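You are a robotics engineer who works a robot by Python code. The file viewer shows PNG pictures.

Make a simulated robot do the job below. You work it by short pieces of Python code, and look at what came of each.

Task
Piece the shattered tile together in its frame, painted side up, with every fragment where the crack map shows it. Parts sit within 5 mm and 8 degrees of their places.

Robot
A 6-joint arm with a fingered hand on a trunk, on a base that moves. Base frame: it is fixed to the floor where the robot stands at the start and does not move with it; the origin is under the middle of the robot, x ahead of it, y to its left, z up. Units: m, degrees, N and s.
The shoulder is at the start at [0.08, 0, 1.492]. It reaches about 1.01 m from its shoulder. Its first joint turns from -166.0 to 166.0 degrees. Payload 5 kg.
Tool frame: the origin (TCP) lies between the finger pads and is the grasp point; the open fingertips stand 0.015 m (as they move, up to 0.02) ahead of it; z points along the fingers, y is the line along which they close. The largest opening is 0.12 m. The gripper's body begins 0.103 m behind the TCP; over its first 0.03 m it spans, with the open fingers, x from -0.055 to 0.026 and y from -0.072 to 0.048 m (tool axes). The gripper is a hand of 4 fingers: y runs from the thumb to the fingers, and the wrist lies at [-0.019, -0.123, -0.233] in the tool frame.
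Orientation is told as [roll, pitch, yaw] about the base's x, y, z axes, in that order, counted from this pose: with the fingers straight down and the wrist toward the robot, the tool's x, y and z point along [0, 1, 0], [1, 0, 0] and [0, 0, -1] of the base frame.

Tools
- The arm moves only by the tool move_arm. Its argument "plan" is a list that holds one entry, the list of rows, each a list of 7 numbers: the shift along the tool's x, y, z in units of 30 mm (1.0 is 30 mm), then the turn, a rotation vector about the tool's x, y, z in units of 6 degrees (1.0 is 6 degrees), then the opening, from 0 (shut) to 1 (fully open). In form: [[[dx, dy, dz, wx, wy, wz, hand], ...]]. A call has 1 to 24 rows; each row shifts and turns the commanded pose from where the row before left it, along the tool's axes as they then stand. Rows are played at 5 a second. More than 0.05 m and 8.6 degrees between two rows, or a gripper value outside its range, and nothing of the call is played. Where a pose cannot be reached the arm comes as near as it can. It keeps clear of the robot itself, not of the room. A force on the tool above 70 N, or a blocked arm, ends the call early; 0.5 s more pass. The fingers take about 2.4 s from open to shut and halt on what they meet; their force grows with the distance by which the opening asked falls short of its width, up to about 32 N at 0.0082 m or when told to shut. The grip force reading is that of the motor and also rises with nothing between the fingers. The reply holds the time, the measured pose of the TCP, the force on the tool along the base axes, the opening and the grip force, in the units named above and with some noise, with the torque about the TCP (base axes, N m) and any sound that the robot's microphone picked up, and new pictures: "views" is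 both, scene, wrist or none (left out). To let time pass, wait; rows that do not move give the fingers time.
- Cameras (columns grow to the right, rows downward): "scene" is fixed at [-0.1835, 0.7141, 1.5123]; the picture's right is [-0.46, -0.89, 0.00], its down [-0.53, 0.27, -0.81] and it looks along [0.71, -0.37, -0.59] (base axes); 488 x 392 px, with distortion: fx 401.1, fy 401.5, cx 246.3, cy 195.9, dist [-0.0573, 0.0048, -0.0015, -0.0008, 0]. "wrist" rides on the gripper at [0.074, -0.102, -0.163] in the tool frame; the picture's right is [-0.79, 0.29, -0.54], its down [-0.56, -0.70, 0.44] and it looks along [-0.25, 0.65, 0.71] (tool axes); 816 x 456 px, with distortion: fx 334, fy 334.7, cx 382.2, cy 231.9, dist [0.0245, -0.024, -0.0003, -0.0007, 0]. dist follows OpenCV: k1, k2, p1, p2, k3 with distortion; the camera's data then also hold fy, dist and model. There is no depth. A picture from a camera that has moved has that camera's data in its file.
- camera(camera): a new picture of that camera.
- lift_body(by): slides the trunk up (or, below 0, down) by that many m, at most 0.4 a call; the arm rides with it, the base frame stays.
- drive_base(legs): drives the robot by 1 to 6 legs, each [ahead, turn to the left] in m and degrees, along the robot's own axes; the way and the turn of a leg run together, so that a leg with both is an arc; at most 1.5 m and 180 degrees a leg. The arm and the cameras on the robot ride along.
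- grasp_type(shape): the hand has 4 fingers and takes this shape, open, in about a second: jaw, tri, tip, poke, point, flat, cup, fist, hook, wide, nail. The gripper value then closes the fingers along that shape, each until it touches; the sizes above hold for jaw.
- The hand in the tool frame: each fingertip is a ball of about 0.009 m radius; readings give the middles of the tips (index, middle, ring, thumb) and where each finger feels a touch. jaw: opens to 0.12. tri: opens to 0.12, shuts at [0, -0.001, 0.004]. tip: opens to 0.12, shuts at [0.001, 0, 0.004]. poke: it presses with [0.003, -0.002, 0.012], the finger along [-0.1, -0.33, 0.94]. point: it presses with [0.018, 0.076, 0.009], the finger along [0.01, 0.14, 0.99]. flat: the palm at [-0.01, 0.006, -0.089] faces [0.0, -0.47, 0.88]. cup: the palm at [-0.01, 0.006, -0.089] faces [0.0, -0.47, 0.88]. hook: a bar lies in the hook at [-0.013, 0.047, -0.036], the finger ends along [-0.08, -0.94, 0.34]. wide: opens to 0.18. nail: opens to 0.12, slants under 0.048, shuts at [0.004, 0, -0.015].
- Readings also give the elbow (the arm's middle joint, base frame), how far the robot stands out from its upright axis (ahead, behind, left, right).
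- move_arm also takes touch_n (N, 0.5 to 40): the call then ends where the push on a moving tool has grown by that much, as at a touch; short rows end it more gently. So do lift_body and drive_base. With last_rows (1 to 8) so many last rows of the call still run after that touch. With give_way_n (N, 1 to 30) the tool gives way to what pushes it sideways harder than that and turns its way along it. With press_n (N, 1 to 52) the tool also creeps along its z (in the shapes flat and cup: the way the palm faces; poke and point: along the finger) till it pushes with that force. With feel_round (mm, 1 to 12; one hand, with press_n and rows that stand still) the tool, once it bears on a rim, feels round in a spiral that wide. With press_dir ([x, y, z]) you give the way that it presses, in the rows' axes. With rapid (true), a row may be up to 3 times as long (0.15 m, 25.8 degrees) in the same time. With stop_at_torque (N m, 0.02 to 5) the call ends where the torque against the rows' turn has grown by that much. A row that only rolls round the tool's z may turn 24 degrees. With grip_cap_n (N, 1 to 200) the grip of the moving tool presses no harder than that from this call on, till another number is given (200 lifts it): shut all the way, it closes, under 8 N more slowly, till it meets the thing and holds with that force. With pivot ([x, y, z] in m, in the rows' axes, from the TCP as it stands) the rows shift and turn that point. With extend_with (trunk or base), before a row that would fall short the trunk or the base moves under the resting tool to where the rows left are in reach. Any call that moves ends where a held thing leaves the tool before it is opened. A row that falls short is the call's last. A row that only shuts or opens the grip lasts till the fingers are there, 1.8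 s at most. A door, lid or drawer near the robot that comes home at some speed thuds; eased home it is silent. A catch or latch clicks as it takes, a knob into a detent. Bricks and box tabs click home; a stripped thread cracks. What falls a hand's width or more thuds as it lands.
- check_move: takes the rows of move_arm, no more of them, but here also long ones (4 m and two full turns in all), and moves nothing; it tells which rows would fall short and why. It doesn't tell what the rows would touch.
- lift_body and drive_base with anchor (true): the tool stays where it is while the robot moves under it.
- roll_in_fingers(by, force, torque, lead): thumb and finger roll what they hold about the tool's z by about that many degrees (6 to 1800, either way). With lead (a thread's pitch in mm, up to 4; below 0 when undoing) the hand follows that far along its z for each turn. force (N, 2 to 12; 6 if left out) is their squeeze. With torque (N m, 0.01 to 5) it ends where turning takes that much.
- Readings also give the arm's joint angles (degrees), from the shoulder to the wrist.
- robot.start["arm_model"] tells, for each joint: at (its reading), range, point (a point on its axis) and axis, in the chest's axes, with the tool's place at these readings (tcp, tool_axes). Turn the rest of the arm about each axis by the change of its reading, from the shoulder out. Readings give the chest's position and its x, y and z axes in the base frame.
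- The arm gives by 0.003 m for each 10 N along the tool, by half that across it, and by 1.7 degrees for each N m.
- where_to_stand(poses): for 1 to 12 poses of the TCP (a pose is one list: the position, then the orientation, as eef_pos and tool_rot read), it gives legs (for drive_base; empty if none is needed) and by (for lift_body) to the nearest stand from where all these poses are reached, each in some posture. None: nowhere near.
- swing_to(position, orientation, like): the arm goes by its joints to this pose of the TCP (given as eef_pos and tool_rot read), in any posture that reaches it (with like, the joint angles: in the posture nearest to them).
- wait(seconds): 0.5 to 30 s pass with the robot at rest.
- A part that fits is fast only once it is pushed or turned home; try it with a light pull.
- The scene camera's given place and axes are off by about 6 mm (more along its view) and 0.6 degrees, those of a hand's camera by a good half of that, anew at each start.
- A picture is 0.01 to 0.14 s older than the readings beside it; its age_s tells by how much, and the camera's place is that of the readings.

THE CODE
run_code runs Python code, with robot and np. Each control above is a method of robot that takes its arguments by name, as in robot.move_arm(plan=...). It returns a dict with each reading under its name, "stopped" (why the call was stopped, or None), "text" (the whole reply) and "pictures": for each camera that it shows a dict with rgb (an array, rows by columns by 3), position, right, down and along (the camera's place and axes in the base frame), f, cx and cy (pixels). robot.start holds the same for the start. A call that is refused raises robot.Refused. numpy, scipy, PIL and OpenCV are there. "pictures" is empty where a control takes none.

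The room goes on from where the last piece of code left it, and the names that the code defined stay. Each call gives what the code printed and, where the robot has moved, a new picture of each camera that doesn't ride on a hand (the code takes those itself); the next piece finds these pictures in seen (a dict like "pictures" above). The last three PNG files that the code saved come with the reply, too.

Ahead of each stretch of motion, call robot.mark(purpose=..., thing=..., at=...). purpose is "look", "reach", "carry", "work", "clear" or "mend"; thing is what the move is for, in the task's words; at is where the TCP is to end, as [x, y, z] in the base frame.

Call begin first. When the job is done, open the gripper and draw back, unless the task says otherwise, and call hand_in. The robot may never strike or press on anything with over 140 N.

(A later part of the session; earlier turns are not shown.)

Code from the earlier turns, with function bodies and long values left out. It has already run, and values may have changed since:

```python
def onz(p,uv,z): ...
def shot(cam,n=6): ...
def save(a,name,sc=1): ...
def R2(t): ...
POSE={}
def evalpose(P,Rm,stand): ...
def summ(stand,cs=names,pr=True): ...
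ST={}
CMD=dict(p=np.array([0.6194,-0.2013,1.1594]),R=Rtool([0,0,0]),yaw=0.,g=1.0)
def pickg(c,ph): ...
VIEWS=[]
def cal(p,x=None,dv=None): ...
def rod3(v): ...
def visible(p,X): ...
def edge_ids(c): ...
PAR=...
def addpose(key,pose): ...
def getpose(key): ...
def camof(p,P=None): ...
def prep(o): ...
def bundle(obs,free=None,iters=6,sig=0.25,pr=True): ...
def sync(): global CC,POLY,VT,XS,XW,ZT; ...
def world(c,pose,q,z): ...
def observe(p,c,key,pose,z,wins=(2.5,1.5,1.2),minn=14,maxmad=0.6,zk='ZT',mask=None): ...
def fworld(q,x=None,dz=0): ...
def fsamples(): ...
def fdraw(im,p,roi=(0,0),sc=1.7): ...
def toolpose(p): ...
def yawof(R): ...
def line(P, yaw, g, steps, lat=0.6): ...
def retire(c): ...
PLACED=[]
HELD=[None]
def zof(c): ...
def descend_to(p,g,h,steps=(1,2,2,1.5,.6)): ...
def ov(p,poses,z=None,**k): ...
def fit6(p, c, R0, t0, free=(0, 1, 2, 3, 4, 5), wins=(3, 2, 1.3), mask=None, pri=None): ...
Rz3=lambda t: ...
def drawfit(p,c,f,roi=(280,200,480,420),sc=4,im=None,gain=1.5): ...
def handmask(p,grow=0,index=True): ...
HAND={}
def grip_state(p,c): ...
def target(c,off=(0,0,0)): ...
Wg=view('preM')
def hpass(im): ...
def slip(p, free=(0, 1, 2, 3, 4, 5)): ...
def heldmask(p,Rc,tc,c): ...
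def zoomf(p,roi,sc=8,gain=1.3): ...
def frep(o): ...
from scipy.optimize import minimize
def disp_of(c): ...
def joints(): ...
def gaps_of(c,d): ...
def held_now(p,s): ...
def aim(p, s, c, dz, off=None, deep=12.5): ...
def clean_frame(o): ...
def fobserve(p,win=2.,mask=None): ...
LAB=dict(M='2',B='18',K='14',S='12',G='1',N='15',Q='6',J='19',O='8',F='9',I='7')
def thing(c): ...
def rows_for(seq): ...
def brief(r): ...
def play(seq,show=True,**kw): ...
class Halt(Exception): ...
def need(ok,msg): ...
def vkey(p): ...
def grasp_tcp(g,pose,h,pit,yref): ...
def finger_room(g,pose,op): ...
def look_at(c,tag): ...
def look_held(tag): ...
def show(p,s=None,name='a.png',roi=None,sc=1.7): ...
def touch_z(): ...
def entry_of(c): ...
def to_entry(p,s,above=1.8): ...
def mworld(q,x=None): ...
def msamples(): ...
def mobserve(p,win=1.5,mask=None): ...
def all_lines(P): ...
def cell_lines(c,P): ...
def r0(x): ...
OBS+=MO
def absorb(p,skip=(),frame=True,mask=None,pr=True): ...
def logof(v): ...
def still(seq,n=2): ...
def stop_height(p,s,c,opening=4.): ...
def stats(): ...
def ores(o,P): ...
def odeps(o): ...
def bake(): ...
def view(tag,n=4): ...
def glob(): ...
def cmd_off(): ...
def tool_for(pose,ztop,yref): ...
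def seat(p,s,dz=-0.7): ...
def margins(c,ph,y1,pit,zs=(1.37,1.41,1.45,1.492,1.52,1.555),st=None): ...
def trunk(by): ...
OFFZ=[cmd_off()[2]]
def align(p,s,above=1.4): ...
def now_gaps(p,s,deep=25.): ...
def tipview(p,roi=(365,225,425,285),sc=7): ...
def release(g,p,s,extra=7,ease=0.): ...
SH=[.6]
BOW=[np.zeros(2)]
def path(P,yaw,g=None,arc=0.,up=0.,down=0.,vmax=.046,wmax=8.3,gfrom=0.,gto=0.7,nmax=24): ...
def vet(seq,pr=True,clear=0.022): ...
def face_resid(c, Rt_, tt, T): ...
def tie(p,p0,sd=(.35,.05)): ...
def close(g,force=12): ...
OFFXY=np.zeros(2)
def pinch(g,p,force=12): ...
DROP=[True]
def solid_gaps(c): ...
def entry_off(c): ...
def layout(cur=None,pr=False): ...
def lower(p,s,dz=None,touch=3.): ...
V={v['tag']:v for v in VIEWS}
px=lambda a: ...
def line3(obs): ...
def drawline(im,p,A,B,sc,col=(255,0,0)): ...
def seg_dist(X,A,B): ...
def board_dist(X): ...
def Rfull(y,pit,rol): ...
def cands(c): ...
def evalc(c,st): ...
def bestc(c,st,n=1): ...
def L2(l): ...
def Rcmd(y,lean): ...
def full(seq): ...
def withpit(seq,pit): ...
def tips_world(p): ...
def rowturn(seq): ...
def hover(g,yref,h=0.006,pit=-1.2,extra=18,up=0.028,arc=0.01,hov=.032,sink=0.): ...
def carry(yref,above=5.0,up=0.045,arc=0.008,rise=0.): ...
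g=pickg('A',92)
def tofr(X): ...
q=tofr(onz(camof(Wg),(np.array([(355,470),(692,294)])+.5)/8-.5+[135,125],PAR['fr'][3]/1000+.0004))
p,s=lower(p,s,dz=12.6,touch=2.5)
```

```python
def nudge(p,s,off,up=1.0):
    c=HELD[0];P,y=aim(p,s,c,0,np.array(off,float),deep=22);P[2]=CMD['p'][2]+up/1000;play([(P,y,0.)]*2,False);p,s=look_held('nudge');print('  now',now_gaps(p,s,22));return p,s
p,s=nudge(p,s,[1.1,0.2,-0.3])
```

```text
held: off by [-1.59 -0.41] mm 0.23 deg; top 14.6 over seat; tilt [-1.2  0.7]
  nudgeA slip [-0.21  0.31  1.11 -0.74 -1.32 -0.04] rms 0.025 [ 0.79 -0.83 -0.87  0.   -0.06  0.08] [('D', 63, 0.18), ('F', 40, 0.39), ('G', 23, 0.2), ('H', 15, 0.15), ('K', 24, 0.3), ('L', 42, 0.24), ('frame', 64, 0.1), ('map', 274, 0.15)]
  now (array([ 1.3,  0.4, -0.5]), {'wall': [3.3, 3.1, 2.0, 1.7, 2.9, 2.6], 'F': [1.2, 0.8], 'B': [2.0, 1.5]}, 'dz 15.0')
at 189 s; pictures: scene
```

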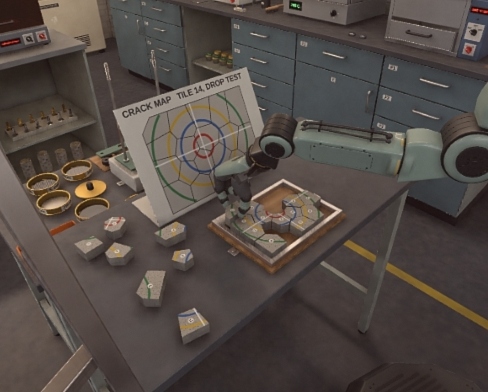

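```python
p=release(g,p,s,6);glob();OFFZ[0]=cmd_off()[2];show(p,None,'c.png',(230,200,520,456),4)
g=pickg('E',176);print(g);DROP[0]=False;SH[0]=.9
p=hover(g,57,h=.0040,pit=1.2,up=.02,arc=0.,sink=.085);p=pinch(g,p);save(drawfit(p,'E',HAND['f'],roi=(260,190,500,430)),'b.png')
p,s=carry(103,above=4);aim(p,s,'E',0,entry_off('E'),25);stop_height(p,s,'E');print(now_gaps(p,s),gaps_of('E',entry_off('E')));show(p,s)
```

```text
t 190.7 pos [0.5187, 0.3862, 0.9033] rot [0.1, 0.9, 17.7] F [-1.1, 0.3, 1.0] gap 0.0428 ff 0.1 chest 1.5565  
  free fit [ 2.9 -0.8 -3.7  1.7 -9.7 -0.3] mad 0.26 n 42
  rests at [-0.11  1.11 -0.67] held [ 1.1  0.2 -0.5] aim [ 0.95  0.5  -0.32] mad 0.21 {'wall': [1.8, 1.6, 1.4, 1.0, 1.4, 1.0], 'F': [2.2, 1.6], 'B': [3.6, 2.9]}
  XW [ 1.9   4.14 -0.69 -0.34 -0.08  0.01] ZT [876.2] ZF [885.1] sc [-0.34] fr [475.36 285.32 -73.36 870.47] {'M': [0.4, -0.4, -0.2], 'B': [1.5, -0.7, 0.3], 'F': [-0.3, 0.7, 0.0], 'G': [0.2, -0.1, -0.6], 'K': [0.8, 1.0, 0.3], 'Q': [0.2, -0.5, 0.2], 'S': [0.5, -1.0, -0.3], 'J': [0.1, -0.7, 0.0], 'I': [1.2, 0.2, 0.2], 'N': [0.1, -1.8, -0.5], 'O': [1.2, 0.4, 0.0], 'A': [-0.1, 1.2, -0.7]}
  least gap of the open places {'H': 1.2, 'C': 1.3, 'D': 1.2, 'E': 1.1, 'L': 1.5, 'P': 1.2, 'R': 1.4}
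{'c': 'E', 'ph': 176, 'mid': array([-0.63643474,  1.04694575]), 'w': np.float64(44.29130896888077), 'an': np.float64(5.235971433549045), 'off': np.float64(0.29429512823343695), 'mg': np.float64(25.225673009318335), 'cost': np.float64(0.1957978017740212), 'ed': (np.int64(4), np.int64(2))}
  rows 8 joint margin 33.8 board 0.066 | every row is in reach
  trunk 1.5564 -> 1.4721 [0.4017, 0.6325, 0.9102] 
  hoverE [ 1.57  0.71  0.58  0.04  0.06 -0.08] [('C', 53, 0.25), ('D', 47, 0.13), ('E', 73, 0.17)]
  atE [ 0.66 -0.61  0.51  0.    0.09  0.  ] [('C', 49, 0.34), ('D', 51, 0.16), ('E', 59, 0.18), ('L', 21, 0.13)]
  grasp error mm [0.1 0.3 0.3]
  t 197.5 pos [0.4032, 0.6336, 0.8757] rot [0.1, 1.3, 57.2] F [-0.2, -0.3, 0.1] gap 0.037 ff 11.4 chest 1.4721 [[0.0008, 0.0212, 0.005], None, None, [0.0003, -0.0241, 0.0027]] 
in hand E moved [-0.17 -0.09  0.15] mad 0.15 n 55 top centre in tool [ 1.1 -1.9 -0.5] tips under top [5.4 4.4]
  rows 15 joint margin 12.1 board 0.056 | every row is in reach
  preE slip [-0.13  0.4   1.07  0.61 -1.41 -0.54] rms 0.025 [-0.6   0.17 -0.94  0.05  0.05  0.12] [('A', 43, 0.1), ('B', 59, 0.75), ('D', 56, 0.14), ('F', 67, 0.16), ('G', 55, 0.12), ('H', 31, 0.16), ('I', 50, 0.19), ('J', 66, 0.96), ('K', 54, 0.22), ('L', 46, 0.11), ('M', 42, 0.14), ('N', 42, 0.96), ('O', 58, 0.19), ('P', 54, 0.1), ('Q', 62, 0.21), ('R', 55, 0.12), ('S', 43, 0.14), ('frame', 152, 0.12), ('map', 110, 0.23)]
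  held: off by [0.53 0.9 ] mm -0.68 deg; top 27.4 over seat; tilt [-1.7 -0.1]
  tips under top [4.7 2. ] must stop 1.1 mm above seat ('wall', 'T')
(array([1.7, 0.4, 0.7]), {'I': [1.8, 2.0], 'J': [2.4, 2.8], 'wall': [-0.2, 0.8, 1.4, 2.0]}, 'dz 27.4') {'I': [2.0, 2.0], 'J': [3.3, 3.3], 'wall': [0.9, 1.0, 0.9, 1.0]}
at 201 s; pictures: scene, c.png, b.png, a.png
```

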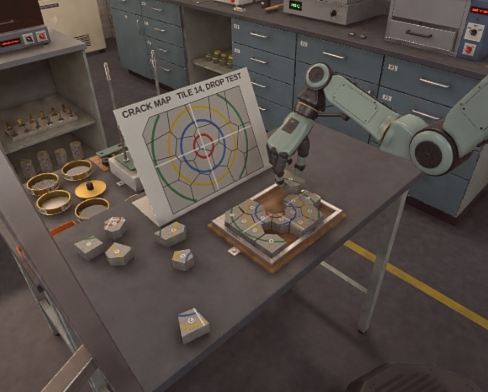

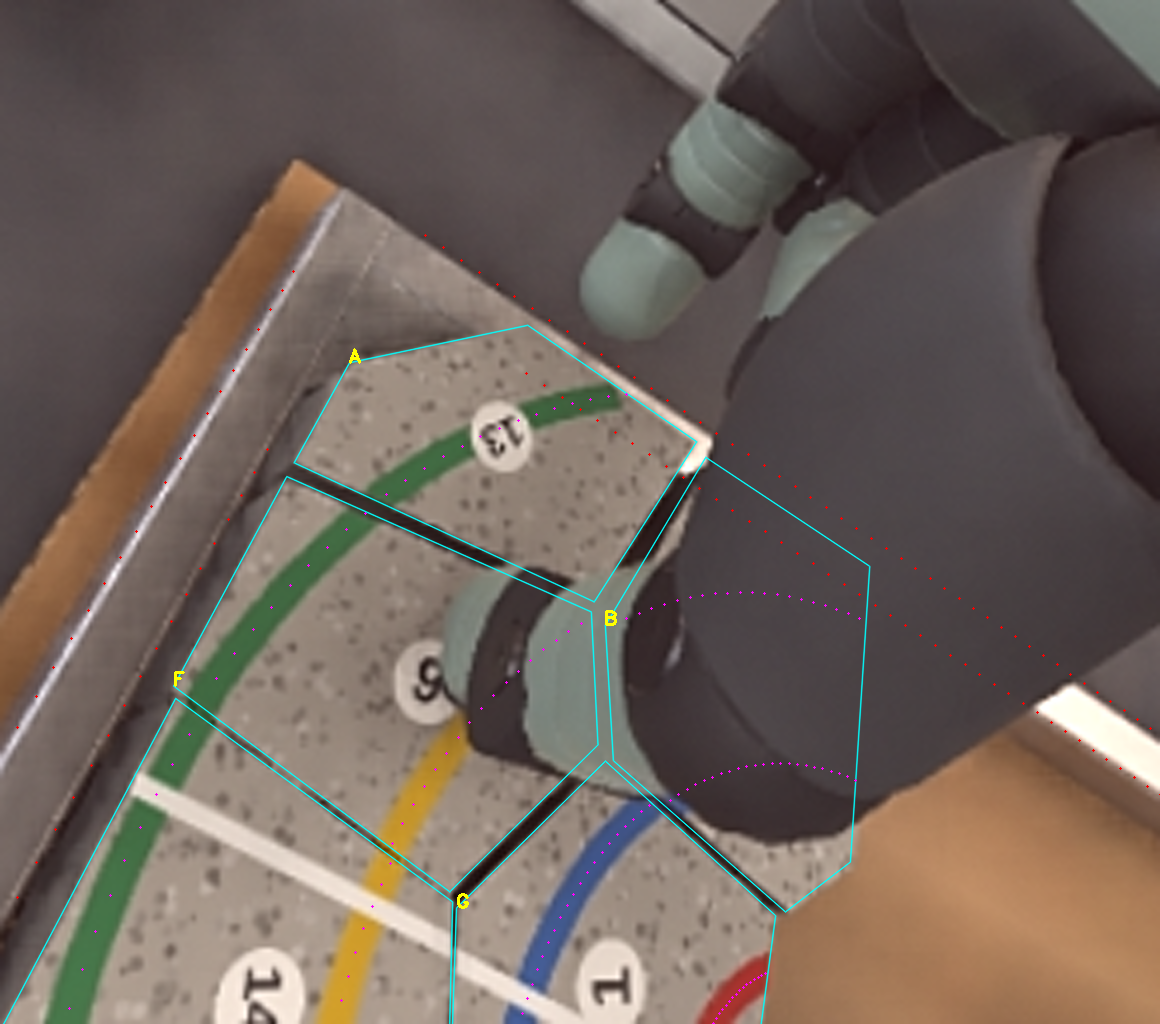

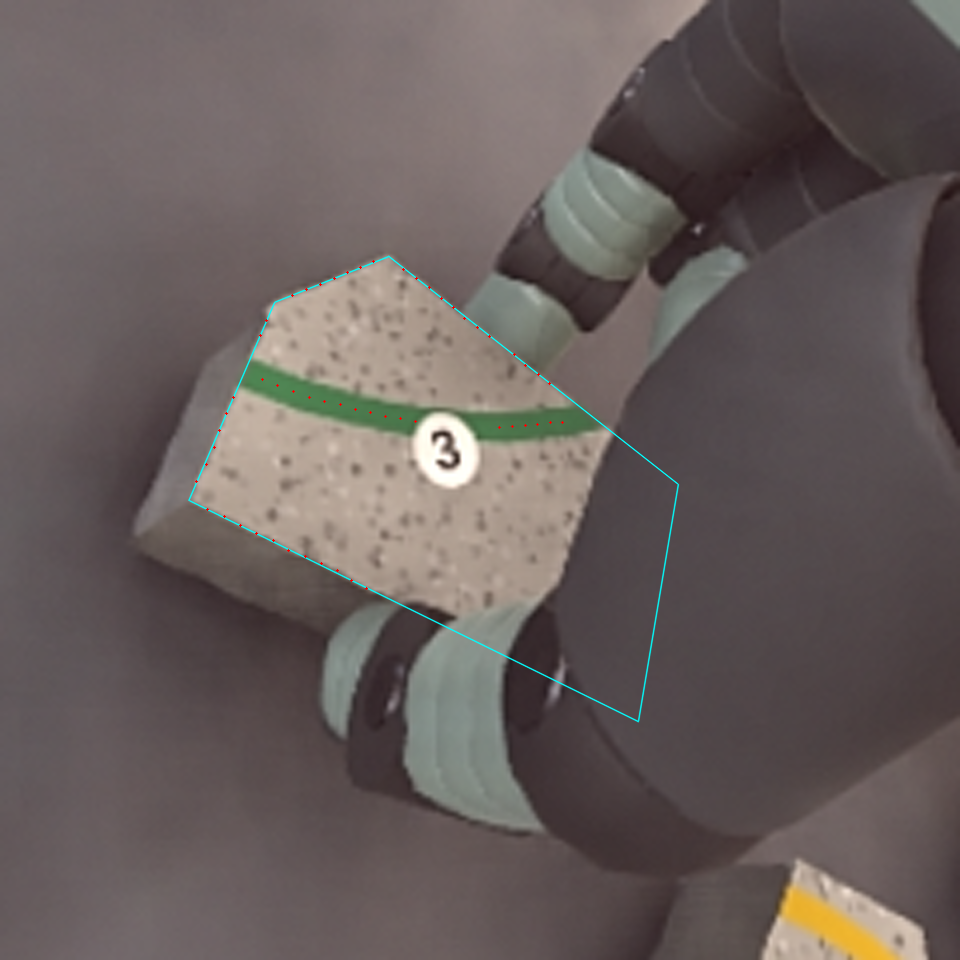

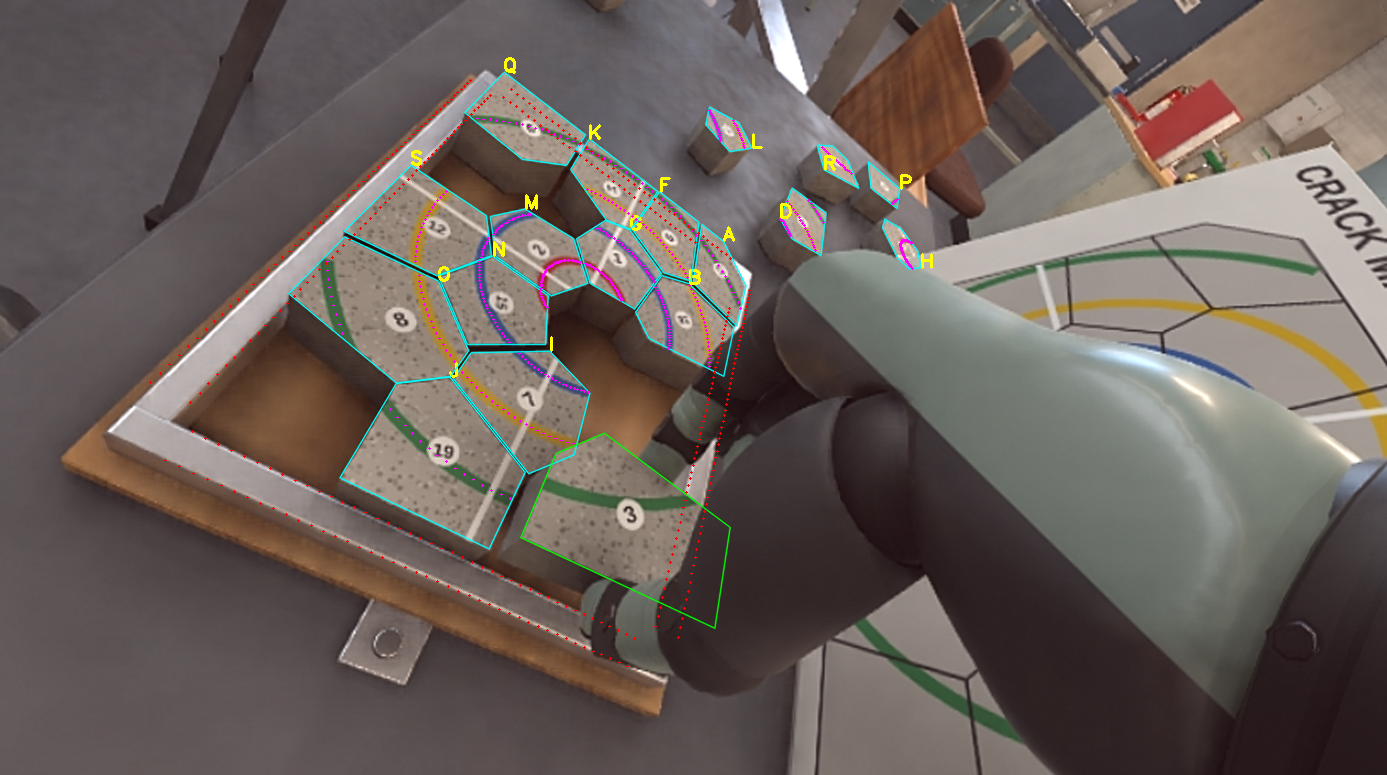

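```python
LAB['E']='3'
def recheck(p,thr=.42):
    moved=[]
    for o in [o for o in OBS if o['p'] is p and o['c'] in PLACED]:
        r_=ores(o,PAR);c=o['c']
        if 1.48*np.median(abs(r_))>thr and len(r_)>=25:
            old=disp_of(c);OBS[:]=[x for x in OBS if x is not o];retire(c);o['key']=c;OBS.append(o);bundle([o],free=lambda k:k=='P'+c,pr=False,iters=4);moved.append(c);print('  shifted',c,old.round(1),'->',disp_of(c).round(1))
    if moved:
        ks={vkey(p)}|{'P'+c for c in moved};bundle([o for o in OBS if o['p'] is p],free=lambda k:k in ks,pr=False,iters=3)
recheck(p);glob()
print({c:gaps_of(c,disp_of(c)) for c in 'ABJN'})
def wall_off(c):
    d,A,g0,W=solid_gaps(c)
    f=lambda y:np.exp(-(g0+A@y+(~W)*.9-2.)/.5).sum()+.2*(y[:2]@y[:2])+.5*y[2]**2
    return d+minimize(f,np.zeros(3)).x
def lower3(p,s,dz,touch=3.):
    c=HELD[0];D=[entry_off(c),wall_off(c),layout(c)[0][c]]
    for d in D: print('  ',d.round(1),gaps_of(c,d))
    R,t=held_now(p,s);z=t[2]*1000-PAR['ZF'][0];PY=[aim(p,s,c,0,d,deep=dp) for d,dp in zip(D,(25,25,12.5))]
    zs=[z-1,25.2,24,22.5,19.5,16.5,14,12.5,11.2,10,8.5,6.5,4.5,3,dz+1,dz];zs=[u for i,u in enumerate(zs) if i==0 or u<z-1.5];seq=[]
    for u in zs:
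        w=np.interp(u,[3,9,16,22.5],[2,1,1,0]);i=min(int(w),1);f=w-i
        seq.append((PY[i][0]*(1-f)+PY[i+1][0]*f+[0,0,u/1000],PY[i][1]*(1-f)+PY[i+1][1]*f,0.))
    r=play(still(seq,1),touch_n=touch);p,s=look_held('down');aim(p,s,c,0);print('  now',now_gaps(p,s,12));return p,s
p,s=lower3(p,s,1.2);show(p,s)
```

```text
shifted B [ 1.5 -0.7  0.3] -> [ 2.7 -0.3 -0.2]
  shifted J [ 0.1 -0.7  0. ] -> [ 0.6 -0.3 -0. ]
  shifted N [ 0.1 -1.8 -0.5] -> [-0.2 -1.3  0.5]
  XW [ 1.84  4.11 -0.81 -0.33 -0.08 -0.  ] ZT [876.3] ZF [885.2] sc [-0.33] fr [475.32 285.28 -73.35 870.57] {'M': [0.4, -0.4, -0.2], 'B': [2.7, -0.2, -0.2], 'F': [-0.3, 0.6, 0.0], 'G': [0.2, -0.1, -0.6], 'K': [0.7, 1.0, 0.3], 'Q': [0.2, -0.5, 0.2], 'S': [0.5, -1.0, -0.3], 'J': [0.7, -0.2, -0.0], 'I': [1.2, 0.2, 0.1], 'N': [-0.1, -1.2, 0.5], 'O': [1.2, 0.4, 0.1], 'A': [-0.1, 1.2, -0.7]}
  least gap of the open places {'H': 0.8, 'C': 0.9, 'D': 1.0, 'E': 0.9, 'L': 1.5, 'P': 1.2, 'R': 1.4}
{'A': {'wall': [1.8, 1.6, 1.3, 0.9, 1.4, 0.9], 'F': [2.4, 1.7], 'B': [4.5, 4.2]}, 'B': {'A': [4.5, 4.2], 'F': [3.8, 3.8], 'G': [1.7, 2.0], 'wall': [2.4, 2.3]}, 'J': {'I': [1.1, 1.3], 'O': [0.7, 0.7], 'wall': [1.3, 1.3]}, 'N': {'I': [3.5, 3.3], 'M': [1.2, 0.8], 'S': [0.8, 1.2], 'O': [1.2, 1.5]}}
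   [0.9 1.2 0.1] {'I': [2.1, 2.0], 'J': [2.8, 2.9], 'wall': [1.0, 1.1, 0.9, 1.0]}
   [0.1 0.3 0.1] {'I': [0.8, 0.8], 'J': [1.9, 2.0], 'wall': [1.8, 1.9, 1.8, 1.8]}
   [ 1.7 -0.2 -0. ] {'I': [1.5, 1.4], 'J': [1.5, 1.5], 'wall': [0.3, 0.3, 2.3, 2.3]}
  held: off by [0.38 0.97] mm -0.72 deg; top 27.5 over seat; tilt [-1.7 -0.1]
  held: off by [-0.69  1.55] mm -0.72 deg; top 27.5 over seat; tilt [-1.7 -0.1]
  held: off by [-0.36 -0.1 ] mm -0.82 deg; top 27.5 over seat; tilt [-1.7 -0.1]
  t 204.8 pos [0.5548, 0.2091, 0.8873] rot [-0.3, 1.1, 101.8] F [0.2, 0.2, -2.0] gap 0.0359 ff 12.3 chest 1.4729 [[0.0009, 0.0221, 0.0044], None, None, [-0.0001, -0.0239, 0.004]] STOP stopped in row 17: the force on the tool changed by as much as was asked; the commanded pose now lies on the row's line, as far along as the tool got
  downE slip [ 0.2   0.47  1.17  0.42 -1.82 -0.39] rms 0.024 [-0.16 -0.24  0.23 -0.06 -0.01  0.08] [('A', 48, 0.15), ('B', 58, 0.1), ('D', 62, 0.17), ('F', 66, 0.16), ('G', 55, 0.17), ('H', 35, 0.16), ('I', 54, 0.12), ('J', 62, 0.21), ('K', 51, 0.28), ('L', 46, 0.16), ('M', 42, 0.09), ('N', 42, 0.37), ('O', 58, 0.18), ('P', 52, 0.23), ('Q', 62, 0.18), ('R', 55, 0.13), ('S', 43, 0.13), ('frame', 132, 0.2), ('map', 140, 0.21)]
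  held: off by [-0.02 -0.63] mm 0.11 deg; top 1.3 over seat; tilt [-2.  -0.2]
  now (array([ 1. ,  0. , -0.1]), {'I': [1.2, 1.1], 'J': [1.7, 1.6], 'wall': [1.0, 0.8, 2.2, 2.1]}, 'dz 1.3')
at 205 s; pictures: scene, a.png
```

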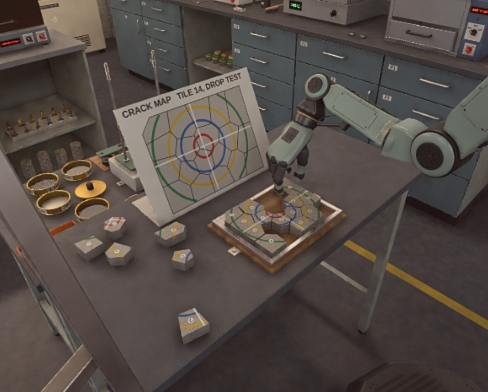

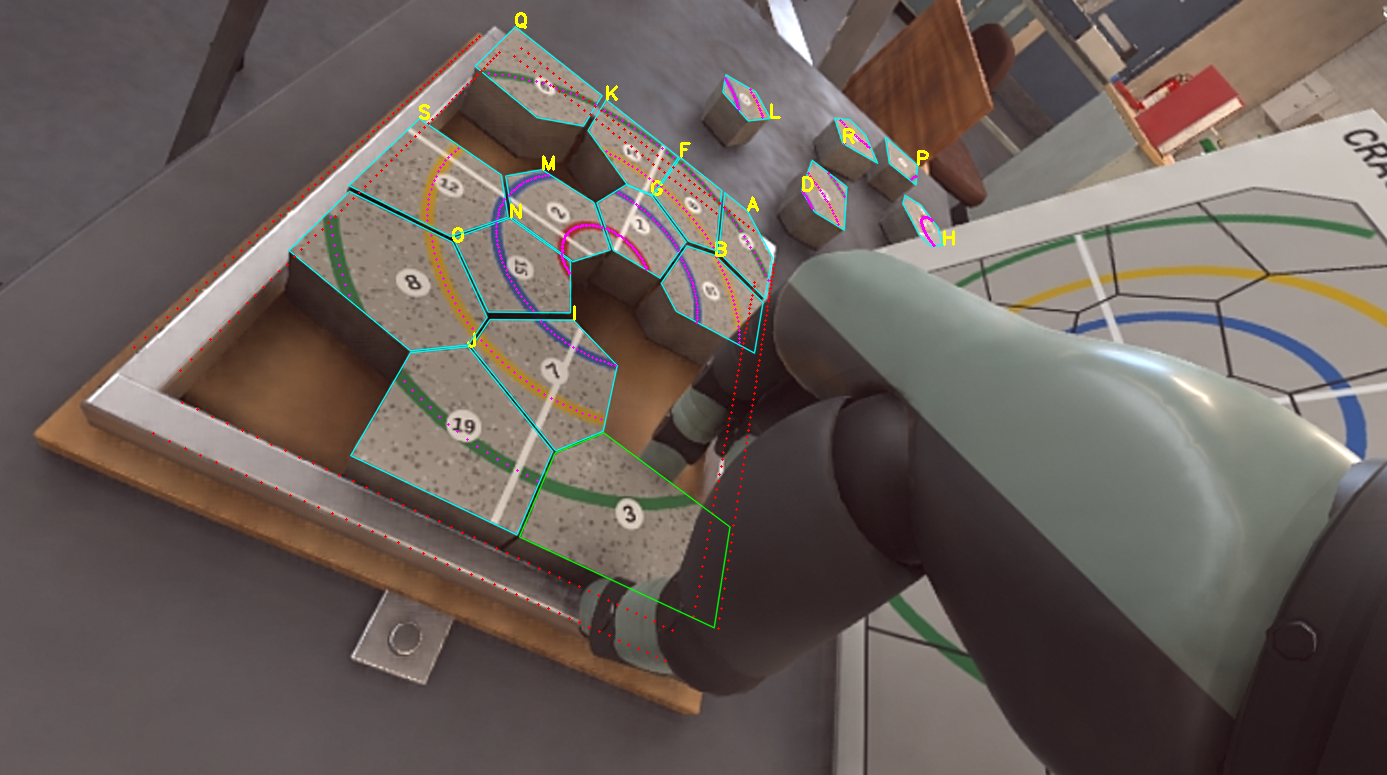

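```python
p,s=nudge(p,s,[2.2,0.1,0.],up=0.2);p=release(g,p,s,7);recheck(p);glob();OFFZ[0]=cmd_off()[2]
# the turn of the base as the transfer toward the next fragment: check the swing
P0=CMD['p']+[0,0,.05];out=[]
for a in range(0,50,5):
    Rz=Rz3(np.radians(a));m=evalpose((Rz@P0)[None],(Rz@CMD['R'])[None],(0,0,a,ST['r']['chest position'][2]));out.append((a,int(m[1][0]*1000)))
print(out,Rz@P0,ST['r']['stands out'])
for b in bestc('C',(0,0,45),4): print(*b)
```

```text
held: off by [ 0.07 -1.11] mm 0.15 deg; top 1.3 over seat; tilt [-2.  -0.2]
  nudgeE slip [ 0.17  0.43  1.05  0.4  -1.83 -0.38] rms 0.023 [-0.16 -0.29  0.25 -0.06 -0.02  0.08] [('A', 48, 0.18), ('B', 58, 0.1), ('D', 62, 0.15), ('F', 68, 0.21), ('G', 54, 0.16), ('H', 35, 0.11), ('I', 54, 0.11), ('J', 57, 0.2), ('K', 53, 0.29), ('L', 46, 0.16), ('M', 42, 0.12), ('N', 42, 0.32), ('O', 58, 0.21), ('P', 53, 0.26), ('Q', 63, 0.16), ('R', 55, 0.08), ('S', 43, 0.19), ('frame', 133, 0.19), ('map', 138, 0.22)]
  now (array([ 1.2,  0.1, -0.2]), {'I': [1.5, 1.4], 'J': [1.8, 1.7], 'wall': [0.8, 0.6, 2.0, 1.9]}, 'dz 1.6')
  t 206.8 pos [0.5543, 0.2056, 0.8879] rot [-0.3, 1.0, 101.8] F [0.4, 0.1, 0.8] gap 0.0522 ff 0.0 chest 1.473  
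  free fit [-0.  -0.3  0.6 -0.3 -0.6 -0.1] mad 0.17 n 56
  rests at [ 1.39 -0.24 -0.07] held [ 1.2 -0.2 -0.2] aim [ 1.65 -0.19 -0.04] mad 0.16 {'I': [1.3, 1.2], 'J': [1.4, 1.4], 'wall': [0.6, 0.5, 2.4, 2.3]}
  XW [ 1.85  4.02 -0.79 -0.31 -0.07 -0.  ] ZT [876.2] ZF [885.1] sc [-0.33] fr [475.31 285.28 -73.35 870.47] {'M': [0.3, -0.4, -0.2], 'B': [2.6, -0.2, 0.1], 'F': [-0.4, 0.7, 0.0], 'G': [0.2, -0.1, -0.5], 'K': [0.7, 1.0, 0.3], 'Q': [0.2, -0.5, 0.2], 'S': [0.5, -1.0, -0.3], 'J': [0.6, -0.1, -0.0], 'I': [1.1, 0.3, 0.1], 'N': [-0.1, -1.2, 0.3], 'O': [1.1, 0.4, 0.1], 'A': [-0.0, 1.3, -0.7], 'E': [1.3, -0.2, -0.0]}
  least gap of the open places {'H': 0.8, 'C': 1.1, 'D': 1.1, 'L': 1.6, 'P': 1.3, 'R': 1.5}
[(0, 118), (5, 129), (10, 143), (15, 162), (20, 183), (25, 203), (30, 223), (35, 206), (40, 201), (45, 207)] [0.24480858 0.5388457  0.9382    ] [0.648, 0.296, 0.338, 0.338]
0.5 C 88 -10 an2 182 15 [-12, -8, -3, 3, 10, -15, -99] [-92, -85, 16, 16, 16, 16, 16]
0.7 C 90 -10 an4 184 17 [-13, -8, -3, 3, 10, -99, -99] [-92, -84, 16, 16, 16, 16, 16]
1.8 C 88 -20 an2 182 15 [-8, -4, 1, 6, 12, 10, -13] [-91, -85, 16, 16, 16, 16, 16]
2.0 C 90 -20 an4 184 17 [-9, -5, 0, 5, 11, 8, -99] [-91, -84, 16, 16, 16, 16, 16]
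at 207 s; pictures: scene
```

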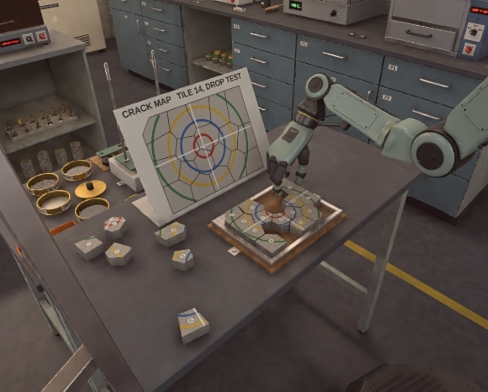

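```python
import inspect
names=[k for k,v in globals().items() if inspect.isfunction(v)]
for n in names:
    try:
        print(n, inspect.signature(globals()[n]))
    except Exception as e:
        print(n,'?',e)
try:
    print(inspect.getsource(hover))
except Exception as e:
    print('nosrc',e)
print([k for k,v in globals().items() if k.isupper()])
print(CMD)
```

```text
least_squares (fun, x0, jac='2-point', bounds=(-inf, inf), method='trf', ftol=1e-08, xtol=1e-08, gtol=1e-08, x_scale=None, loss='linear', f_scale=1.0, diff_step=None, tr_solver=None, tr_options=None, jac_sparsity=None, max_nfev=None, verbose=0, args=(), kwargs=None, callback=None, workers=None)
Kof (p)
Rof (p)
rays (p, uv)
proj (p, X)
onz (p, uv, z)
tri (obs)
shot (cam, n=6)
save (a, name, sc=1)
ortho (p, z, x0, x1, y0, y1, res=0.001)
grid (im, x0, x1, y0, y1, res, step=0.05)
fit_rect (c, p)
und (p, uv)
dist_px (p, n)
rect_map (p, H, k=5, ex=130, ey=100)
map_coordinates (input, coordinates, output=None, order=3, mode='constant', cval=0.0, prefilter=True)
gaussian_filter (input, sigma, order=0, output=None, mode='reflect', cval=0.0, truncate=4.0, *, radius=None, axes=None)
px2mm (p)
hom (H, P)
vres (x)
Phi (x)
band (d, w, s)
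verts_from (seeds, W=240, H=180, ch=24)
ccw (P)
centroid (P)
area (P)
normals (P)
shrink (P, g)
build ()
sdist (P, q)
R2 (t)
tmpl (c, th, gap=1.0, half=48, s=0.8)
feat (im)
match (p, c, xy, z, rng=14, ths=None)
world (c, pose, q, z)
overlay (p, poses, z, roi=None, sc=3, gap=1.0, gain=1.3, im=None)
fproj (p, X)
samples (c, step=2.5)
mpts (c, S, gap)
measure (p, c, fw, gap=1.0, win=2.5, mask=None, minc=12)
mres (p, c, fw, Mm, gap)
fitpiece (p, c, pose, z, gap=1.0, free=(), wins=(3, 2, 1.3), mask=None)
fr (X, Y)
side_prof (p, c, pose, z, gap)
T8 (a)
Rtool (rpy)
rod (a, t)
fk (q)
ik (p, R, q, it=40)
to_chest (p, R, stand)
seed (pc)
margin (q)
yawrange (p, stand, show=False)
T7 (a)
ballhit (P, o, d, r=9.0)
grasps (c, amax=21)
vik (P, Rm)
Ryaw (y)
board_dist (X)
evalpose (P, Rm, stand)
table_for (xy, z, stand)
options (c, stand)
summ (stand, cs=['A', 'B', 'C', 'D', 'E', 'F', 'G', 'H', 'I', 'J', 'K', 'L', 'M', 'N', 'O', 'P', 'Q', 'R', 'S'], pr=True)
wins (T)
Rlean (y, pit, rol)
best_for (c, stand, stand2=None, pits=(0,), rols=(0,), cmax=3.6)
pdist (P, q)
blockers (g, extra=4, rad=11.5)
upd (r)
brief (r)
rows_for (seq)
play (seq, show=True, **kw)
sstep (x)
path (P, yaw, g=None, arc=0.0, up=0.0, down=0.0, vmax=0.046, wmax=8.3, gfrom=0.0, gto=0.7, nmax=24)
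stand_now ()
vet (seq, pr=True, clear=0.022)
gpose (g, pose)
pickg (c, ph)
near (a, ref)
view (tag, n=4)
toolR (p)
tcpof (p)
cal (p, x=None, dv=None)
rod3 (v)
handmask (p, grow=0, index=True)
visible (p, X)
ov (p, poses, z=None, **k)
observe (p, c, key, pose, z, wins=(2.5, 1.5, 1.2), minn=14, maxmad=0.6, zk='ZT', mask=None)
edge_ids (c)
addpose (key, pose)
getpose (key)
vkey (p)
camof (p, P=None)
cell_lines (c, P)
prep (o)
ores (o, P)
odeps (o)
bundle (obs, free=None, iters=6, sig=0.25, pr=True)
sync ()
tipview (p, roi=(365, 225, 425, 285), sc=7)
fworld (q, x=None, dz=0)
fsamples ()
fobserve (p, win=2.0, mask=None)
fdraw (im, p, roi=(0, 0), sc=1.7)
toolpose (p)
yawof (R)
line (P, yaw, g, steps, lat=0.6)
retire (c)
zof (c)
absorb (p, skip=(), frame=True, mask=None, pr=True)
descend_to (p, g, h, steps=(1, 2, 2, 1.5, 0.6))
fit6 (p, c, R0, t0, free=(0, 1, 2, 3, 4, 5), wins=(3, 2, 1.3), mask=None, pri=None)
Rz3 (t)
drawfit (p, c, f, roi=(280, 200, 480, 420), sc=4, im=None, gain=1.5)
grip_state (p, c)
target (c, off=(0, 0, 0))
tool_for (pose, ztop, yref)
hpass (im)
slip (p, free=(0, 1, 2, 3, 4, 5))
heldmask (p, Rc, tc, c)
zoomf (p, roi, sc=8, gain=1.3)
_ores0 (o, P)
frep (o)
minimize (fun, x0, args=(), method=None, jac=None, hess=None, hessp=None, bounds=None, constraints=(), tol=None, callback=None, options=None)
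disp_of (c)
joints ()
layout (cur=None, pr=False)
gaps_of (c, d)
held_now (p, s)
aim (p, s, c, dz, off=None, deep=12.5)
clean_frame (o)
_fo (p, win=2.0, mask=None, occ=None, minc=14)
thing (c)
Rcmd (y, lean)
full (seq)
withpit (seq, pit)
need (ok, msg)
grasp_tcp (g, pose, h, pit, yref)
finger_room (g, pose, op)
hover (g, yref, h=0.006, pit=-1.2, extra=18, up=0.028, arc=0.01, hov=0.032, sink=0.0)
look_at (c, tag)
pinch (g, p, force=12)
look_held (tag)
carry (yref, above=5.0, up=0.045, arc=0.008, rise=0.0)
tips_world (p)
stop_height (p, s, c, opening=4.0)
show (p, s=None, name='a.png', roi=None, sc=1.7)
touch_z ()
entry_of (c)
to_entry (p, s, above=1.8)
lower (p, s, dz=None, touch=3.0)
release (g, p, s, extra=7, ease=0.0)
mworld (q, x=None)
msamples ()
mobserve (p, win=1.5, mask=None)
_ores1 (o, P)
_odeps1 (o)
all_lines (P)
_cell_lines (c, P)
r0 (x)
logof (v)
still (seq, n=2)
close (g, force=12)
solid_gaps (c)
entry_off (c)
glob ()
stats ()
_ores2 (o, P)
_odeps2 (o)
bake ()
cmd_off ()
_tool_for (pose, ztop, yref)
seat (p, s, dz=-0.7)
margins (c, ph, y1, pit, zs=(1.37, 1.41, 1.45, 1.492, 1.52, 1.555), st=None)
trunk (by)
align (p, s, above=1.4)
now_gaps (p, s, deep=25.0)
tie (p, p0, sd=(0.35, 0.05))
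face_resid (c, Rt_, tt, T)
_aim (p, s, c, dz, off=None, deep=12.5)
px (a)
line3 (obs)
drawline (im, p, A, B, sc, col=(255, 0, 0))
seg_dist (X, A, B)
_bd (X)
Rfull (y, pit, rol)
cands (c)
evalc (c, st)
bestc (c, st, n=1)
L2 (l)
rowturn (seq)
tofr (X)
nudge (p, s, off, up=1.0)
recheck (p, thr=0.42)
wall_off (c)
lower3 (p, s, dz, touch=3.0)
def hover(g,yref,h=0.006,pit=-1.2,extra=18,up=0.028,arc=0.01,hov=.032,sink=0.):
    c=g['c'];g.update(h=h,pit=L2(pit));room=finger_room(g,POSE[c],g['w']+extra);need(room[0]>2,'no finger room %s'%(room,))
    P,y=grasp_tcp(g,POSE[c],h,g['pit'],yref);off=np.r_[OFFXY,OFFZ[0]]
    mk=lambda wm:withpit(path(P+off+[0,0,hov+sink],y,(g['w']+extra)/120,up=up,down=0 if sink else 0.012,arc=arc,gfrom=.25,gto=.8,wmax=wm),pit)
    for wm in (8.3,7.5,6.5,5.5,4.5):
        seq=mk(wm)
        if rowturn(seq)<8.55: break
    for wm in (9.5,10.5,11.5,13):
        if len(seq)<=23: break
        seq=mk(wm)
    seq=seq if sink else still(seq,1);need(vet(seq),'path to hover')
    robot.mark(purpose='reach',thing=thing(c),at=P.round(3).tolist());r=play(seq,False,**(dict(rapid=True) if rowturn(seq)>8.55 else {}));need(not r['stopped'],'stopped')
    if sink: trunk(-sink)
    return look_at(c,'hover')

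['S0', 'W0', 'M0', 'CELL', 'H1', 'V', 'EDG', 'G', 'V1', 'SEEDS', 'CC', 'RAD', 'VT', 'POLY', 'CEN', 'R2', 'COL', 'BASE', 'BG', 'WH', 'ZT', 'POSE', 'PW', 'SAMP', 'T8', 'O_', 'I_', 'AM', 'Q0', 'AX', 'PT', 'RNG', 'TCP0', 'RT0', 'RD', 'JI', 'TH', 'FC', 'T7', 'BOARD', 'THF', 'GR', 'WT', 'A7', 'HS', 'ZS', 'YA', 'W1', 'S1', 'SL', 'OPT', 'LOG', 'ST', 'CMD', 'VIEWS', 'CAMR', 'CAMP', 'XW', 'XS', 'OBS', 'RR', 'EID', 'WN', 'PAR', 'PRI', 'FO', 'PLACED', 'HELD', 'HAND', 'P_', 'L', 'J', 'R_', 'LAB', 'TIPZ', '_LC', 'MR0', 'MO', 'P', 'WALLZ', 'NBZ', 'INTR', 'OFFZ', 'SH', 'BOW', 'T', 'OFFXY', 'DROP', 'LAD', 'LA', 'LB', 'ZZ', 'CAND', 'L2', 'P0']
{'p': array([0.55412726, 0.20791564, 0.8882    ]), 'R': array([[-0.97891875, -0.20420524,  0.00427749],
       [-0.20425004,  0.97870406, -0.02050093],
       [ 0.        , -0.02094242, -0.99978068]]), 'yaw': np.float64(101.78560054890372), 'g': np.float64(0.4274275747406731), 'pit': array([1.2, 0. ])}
at 207 s; pictures: none, as the robot has not moved
```

```python
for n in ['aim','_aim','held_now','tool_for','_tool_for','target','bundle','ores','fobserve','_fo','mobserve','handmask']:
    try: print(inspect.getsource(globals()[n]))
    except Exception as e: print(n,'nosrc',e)
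print(OFFXY,OFFZ,BOW,DROP,SH,LAB)
print({c:POSE[c].round(4).tolist() for c in names if c not in PLACED})
print(ST['r']['text'])
ps=shot('scene',4);save(ps['rgb'],'s.png',2)
show(VIEWS[-1])
```

```text
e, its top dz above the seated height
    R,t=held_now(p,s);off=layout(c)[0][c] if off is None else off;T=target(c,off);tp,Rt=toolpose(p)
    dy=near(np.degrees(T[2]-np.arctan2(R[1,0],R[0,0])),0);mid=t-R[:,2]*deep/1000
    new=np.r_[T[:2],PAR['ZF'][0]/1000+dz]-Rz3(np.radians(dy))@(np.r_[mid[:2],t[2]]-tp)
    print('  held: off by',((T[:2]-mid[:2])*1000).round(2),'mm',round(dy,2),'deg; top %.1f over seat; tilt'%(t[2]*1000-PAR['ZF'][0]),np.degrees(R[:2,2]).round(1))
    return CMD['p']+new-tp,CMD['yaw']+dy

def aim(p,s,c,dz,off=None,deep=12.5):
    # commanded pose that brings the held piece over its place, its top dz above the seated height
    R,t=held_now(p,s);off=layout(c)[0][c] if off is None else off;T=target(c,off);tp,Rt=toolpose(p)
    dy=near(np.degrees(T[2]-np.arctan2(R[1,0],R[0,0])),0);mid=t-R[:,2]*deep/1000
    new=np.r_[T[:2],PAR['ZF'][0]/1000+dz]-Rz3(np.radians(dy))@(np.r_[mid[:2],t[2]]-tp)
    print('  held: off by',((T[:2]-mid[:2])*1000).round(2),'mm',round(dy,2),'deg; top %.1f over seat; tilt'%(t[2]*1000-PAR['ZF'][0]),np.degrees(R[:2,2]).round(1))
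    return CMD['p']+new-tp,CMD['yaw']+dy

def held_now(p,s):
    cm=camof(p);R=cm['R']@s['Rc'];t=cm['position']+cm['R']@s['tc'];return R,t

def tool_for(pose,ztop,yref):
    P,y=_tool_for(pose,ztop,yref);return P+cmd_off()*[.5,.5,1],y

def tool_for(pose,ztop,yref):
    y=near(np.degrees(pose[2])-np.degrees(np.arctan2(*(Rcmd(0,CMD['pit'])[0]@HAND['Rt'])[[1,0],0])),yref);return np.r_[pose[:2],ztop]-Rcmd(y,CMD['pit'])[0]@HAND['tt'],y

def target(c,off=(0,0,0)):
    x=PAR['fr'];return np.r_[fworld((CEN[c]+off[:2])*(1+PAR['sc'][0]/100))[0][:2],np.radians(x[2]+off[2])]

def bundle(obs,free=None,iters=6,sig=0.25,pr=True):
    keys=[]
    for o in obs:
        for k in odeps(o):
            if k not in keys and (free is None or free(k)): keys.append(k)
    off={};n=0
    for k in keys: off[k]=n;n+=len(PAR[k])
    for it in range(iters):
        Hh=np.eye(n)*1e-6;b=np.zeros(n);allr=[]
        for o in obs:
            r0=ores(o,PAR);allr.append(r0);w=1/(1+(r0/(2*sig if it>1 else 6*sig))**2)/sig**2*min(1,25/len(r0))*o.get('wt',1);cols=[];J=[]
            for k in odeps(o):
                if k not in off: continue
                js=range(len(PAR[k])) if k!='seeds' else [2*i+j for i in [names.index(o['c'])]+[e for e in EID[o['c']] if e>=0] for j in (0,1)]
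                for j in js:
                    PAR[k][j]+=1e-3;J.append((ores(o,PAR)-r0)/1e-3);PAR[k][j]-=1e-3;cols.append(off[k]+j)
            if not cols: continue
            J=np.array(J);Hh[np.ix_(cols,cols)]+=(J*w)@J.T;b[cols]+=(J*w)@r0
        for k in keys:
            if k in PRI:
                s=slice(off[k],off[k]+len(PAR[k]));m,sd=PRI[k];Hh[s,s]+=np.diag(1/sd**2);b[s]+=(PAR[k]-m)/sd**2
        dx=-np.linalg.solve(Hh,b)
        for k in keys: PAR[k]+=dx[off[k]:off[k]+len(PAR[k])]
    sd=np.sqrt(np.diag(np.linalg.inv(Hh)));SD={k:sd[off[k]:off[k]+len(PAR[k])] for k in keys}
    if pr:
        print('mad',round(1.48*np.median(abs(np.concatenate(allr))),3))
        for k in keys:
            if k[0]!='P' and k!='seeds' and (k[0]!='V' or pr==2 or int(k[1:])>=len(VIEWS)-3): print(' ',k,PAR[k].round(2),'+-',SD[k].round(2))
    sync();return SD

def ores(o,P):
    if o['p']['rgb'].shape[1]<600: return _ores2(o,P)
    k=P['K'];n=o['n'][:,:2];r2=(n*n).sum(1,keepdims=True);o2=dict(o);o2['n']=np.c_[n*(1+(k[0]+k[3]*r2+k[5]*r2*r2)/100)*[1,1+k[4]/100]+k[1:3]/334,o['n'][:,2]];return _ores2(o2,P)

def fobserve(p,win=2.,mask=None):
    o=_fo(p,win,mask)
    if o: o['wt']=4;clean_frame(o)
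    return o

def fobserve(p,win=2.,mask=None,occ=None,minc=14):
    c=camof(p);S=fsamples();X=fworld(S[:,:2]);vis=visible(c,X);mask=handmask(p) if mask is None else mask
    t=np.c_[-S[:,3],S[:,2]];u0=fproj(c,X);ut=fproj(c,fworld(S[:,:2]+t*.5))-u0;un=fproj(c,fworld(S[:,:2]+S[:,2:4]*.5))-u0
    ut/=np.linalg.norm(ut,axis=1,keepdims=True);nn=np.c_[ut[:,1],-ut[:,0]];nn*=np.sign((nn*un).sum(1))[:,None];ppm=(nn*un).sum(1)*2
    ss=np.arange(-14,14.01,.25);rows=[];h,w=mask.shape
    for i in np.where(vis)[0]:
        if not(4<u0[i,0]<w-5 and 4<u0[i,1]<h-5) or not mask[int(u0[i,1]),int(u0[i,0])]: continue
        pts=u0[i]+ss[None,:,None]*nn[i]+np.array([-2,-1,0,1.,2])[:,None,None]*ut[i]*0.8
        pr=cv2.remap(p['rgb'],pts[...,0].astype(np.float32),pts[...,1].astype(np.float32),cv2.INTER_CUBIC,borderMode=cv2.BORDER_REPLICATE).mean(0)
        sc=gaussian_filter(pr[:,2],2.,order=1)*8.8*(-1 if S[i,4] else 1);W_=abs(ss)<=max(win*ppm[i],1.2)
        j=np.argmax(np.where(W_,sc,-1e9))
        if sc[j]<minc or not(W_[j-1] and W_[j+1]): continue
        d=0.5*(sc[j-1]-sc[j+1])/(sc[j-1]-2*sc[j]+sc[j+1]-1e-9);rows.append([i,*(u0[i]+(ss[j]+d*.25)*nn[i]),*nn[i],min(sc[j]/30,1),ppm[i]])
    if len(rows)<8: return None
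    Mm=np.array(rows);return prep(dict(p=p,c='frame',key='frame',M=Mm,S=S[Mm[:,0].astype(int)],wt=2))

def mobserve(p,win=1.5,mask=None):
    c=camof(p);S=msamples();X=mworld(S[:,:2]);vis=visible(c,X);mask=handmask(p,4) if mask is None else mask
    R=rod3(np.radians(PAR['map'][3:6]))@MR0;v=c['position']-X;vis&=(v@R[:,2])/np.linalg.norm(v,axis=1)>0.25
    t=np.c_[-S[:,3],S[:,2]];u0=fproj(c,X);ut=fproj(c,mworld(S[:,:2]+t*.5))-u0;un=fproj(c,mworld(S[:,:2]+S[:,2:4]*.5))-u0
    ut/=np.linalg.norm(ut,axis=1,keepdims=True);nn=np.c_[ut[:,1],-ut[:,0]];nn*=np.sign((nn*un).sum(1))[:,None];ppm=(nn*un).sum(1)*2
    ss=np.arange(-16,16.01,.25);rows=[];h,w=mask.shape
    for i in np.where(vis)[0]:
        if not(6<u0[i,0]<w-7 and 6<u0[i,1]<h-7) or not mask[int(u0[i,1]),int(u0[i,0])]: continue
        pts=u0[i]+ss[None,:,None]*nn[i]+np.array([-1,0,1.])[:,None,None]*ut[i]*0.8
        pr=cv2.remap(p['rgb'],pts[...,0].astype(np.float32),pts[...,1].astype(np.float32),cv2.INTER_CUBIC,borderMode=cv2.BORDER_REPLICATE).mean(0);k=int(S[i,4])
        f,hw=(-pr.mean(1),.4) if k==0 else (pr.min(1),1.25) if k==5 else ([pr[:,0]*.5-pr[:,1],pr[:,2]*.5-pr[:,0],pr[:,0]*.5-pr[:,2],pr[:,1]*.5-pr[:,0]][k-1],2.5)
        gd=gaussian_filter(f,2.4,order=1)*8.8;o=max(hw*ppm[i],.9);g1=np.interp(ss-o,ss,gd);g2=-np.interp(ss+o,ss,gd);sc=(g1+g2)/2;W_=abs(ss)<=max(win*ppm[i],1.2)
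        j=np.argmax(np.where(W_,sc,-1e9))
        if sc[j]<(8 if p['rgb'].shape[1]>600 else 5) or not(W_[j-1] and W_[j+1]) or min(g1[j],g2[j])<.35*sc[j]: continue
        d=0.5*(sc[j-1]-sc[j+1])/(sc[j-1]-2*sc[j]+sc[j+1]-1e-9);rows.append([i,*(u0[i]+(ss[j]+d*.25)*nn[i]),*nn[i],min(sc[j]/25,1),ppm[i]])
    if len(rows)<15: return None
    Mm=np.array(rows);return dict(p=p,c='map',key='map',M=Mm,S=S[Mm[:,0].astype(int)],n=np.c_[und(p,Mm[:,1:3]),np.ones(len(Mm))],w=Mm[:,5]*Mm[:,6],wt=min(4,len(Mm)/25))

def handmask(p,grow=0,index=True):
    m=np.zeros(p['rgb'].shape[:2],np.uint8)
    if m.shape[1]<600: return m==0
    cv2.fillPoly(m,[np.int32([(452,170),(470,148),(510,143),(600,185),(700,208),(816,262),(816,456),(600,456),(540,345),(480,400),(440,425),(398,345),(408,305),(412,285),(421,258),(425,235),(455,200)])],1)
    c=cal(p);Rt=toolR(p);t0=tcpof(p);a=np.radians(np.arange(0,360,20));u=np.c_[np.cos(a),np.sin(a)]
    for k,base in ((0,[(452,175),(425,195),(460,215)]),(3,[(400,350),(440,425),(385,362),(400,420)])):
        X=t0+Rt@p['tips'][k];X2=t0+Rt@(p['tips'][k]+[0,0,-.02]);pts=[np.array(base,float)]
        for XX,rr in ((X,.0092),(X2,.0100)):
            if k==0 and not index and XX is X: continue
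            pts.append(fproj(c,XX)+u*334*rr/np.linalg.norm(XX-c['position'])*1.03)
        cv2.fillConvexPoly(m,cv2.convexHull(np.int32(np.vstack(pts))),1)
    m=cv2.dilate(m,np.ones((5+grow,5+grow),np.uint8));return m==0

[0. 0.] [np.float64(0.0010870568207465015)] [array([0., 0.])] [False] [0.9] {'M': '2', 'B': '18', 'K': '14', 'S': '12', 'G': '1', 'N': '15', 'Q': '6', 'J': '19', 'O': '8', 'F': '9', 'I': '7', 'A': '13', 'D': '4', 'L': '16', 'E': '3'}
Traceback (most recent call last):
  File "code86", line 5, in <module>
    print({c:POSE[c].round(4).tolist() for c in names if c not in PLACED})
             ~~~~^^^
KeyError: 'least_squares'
at 207 s; pictures: none, as the robot has not moved
```

```python
names=list(summ.__defaults__[0]);print(names,list(POLY),list(POSE))
print({c:POSE[c].round(4).tolist() for c in names if c not in PLACED})
print(ST['r']['text'])
ps=shot('scene',4);save(ps['rgb'],'s.png',2)
show(VIEWS[-1]);layout(None,True)
import matplotlib
```

```text
['A', 'B', 'C', 'D', 'E', 'F', 'G', 'H', 'I', 'J', 'K', 'L', 'M', 'N', 'O', 'P', 'Q', 'R', 'S'] ['A', 'B', 'C', 'D', 'E', 'F', 'G', 'H', 'I', 'J', 'K', 'L', 'M', 'N', 'O', 'P', 'Q', 'R', 'S'] ['I', 'J', 'B', 'M', 'G', 'S', 'F', 'N', 'Q', 'K', 'O', 'H', 'P', 'R', 'D', 'L', 'E', 'A', 'C']
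{'C': [0.2771, 0.5941, 1.6476], 'D': [0.5408, 0.5426, 0.435], 'H': [0.6308, 0.6595, 2.55], 'L': [0.4484, 0.5481, 3.4222], 'P': [0.5851, 0.7299, 3.5247], 'R': [0.5327, 0.6731, 0.7314]}
t: 206.8
eef_pos: [0.5543, 0.2056, 0.8879]
tool_rot: [-0.3, 1.0, 101.8]
contact_force: [0.4, 0.1, 0.8]
mean force: [-0.28, 0.82, -0.91]
moment: [-0.02, 0.02, -0.02]
finger_gap: 0.0522
finger_force: 0.0
shape: tip
fingertips: [[-0.0003, 0.0338, 0.0051], [-0.0118, -0.0042, -0.0557], [-0.0326, -0.008, -0.0673], [-0.0002, -0.036, 0.0033]]
joint angles: [-10.3, 21.2, 0.0, 78.1, 36.3, -98.2, -85.8]
elbow: [0.2594, 0.0345, 1.1109]
joints allow a turn about the tool's z of: [190.0, -50.0]
trunk travel left (down, up): [-0.751, 0.089]
robot x, y, heading: [-0.0032, -0.0014, 0.2]
stands out: [0.648, 0.296, 0.338, 0.338]
chest position: [0.0004, 0.0001, 1.473]
chest axes: [[1.0, -0.0001, 0.0], [0.0001, 1.0, -0.0001], [0.0, 0.0001, 1.0]]
  least gap of the open places {'H': 0.8, 'C': 1.1, 'D': 1.1, 'L': 1.6, 'P': 1.3, 'R': 1.5}
Traceback (most recent call last):
  File "code87", line 6, in <module>
    import matplotlib
ModuleNotFoundError: No module named 'matplotlib'
at 207 s; pictures: s.png, a.png
```

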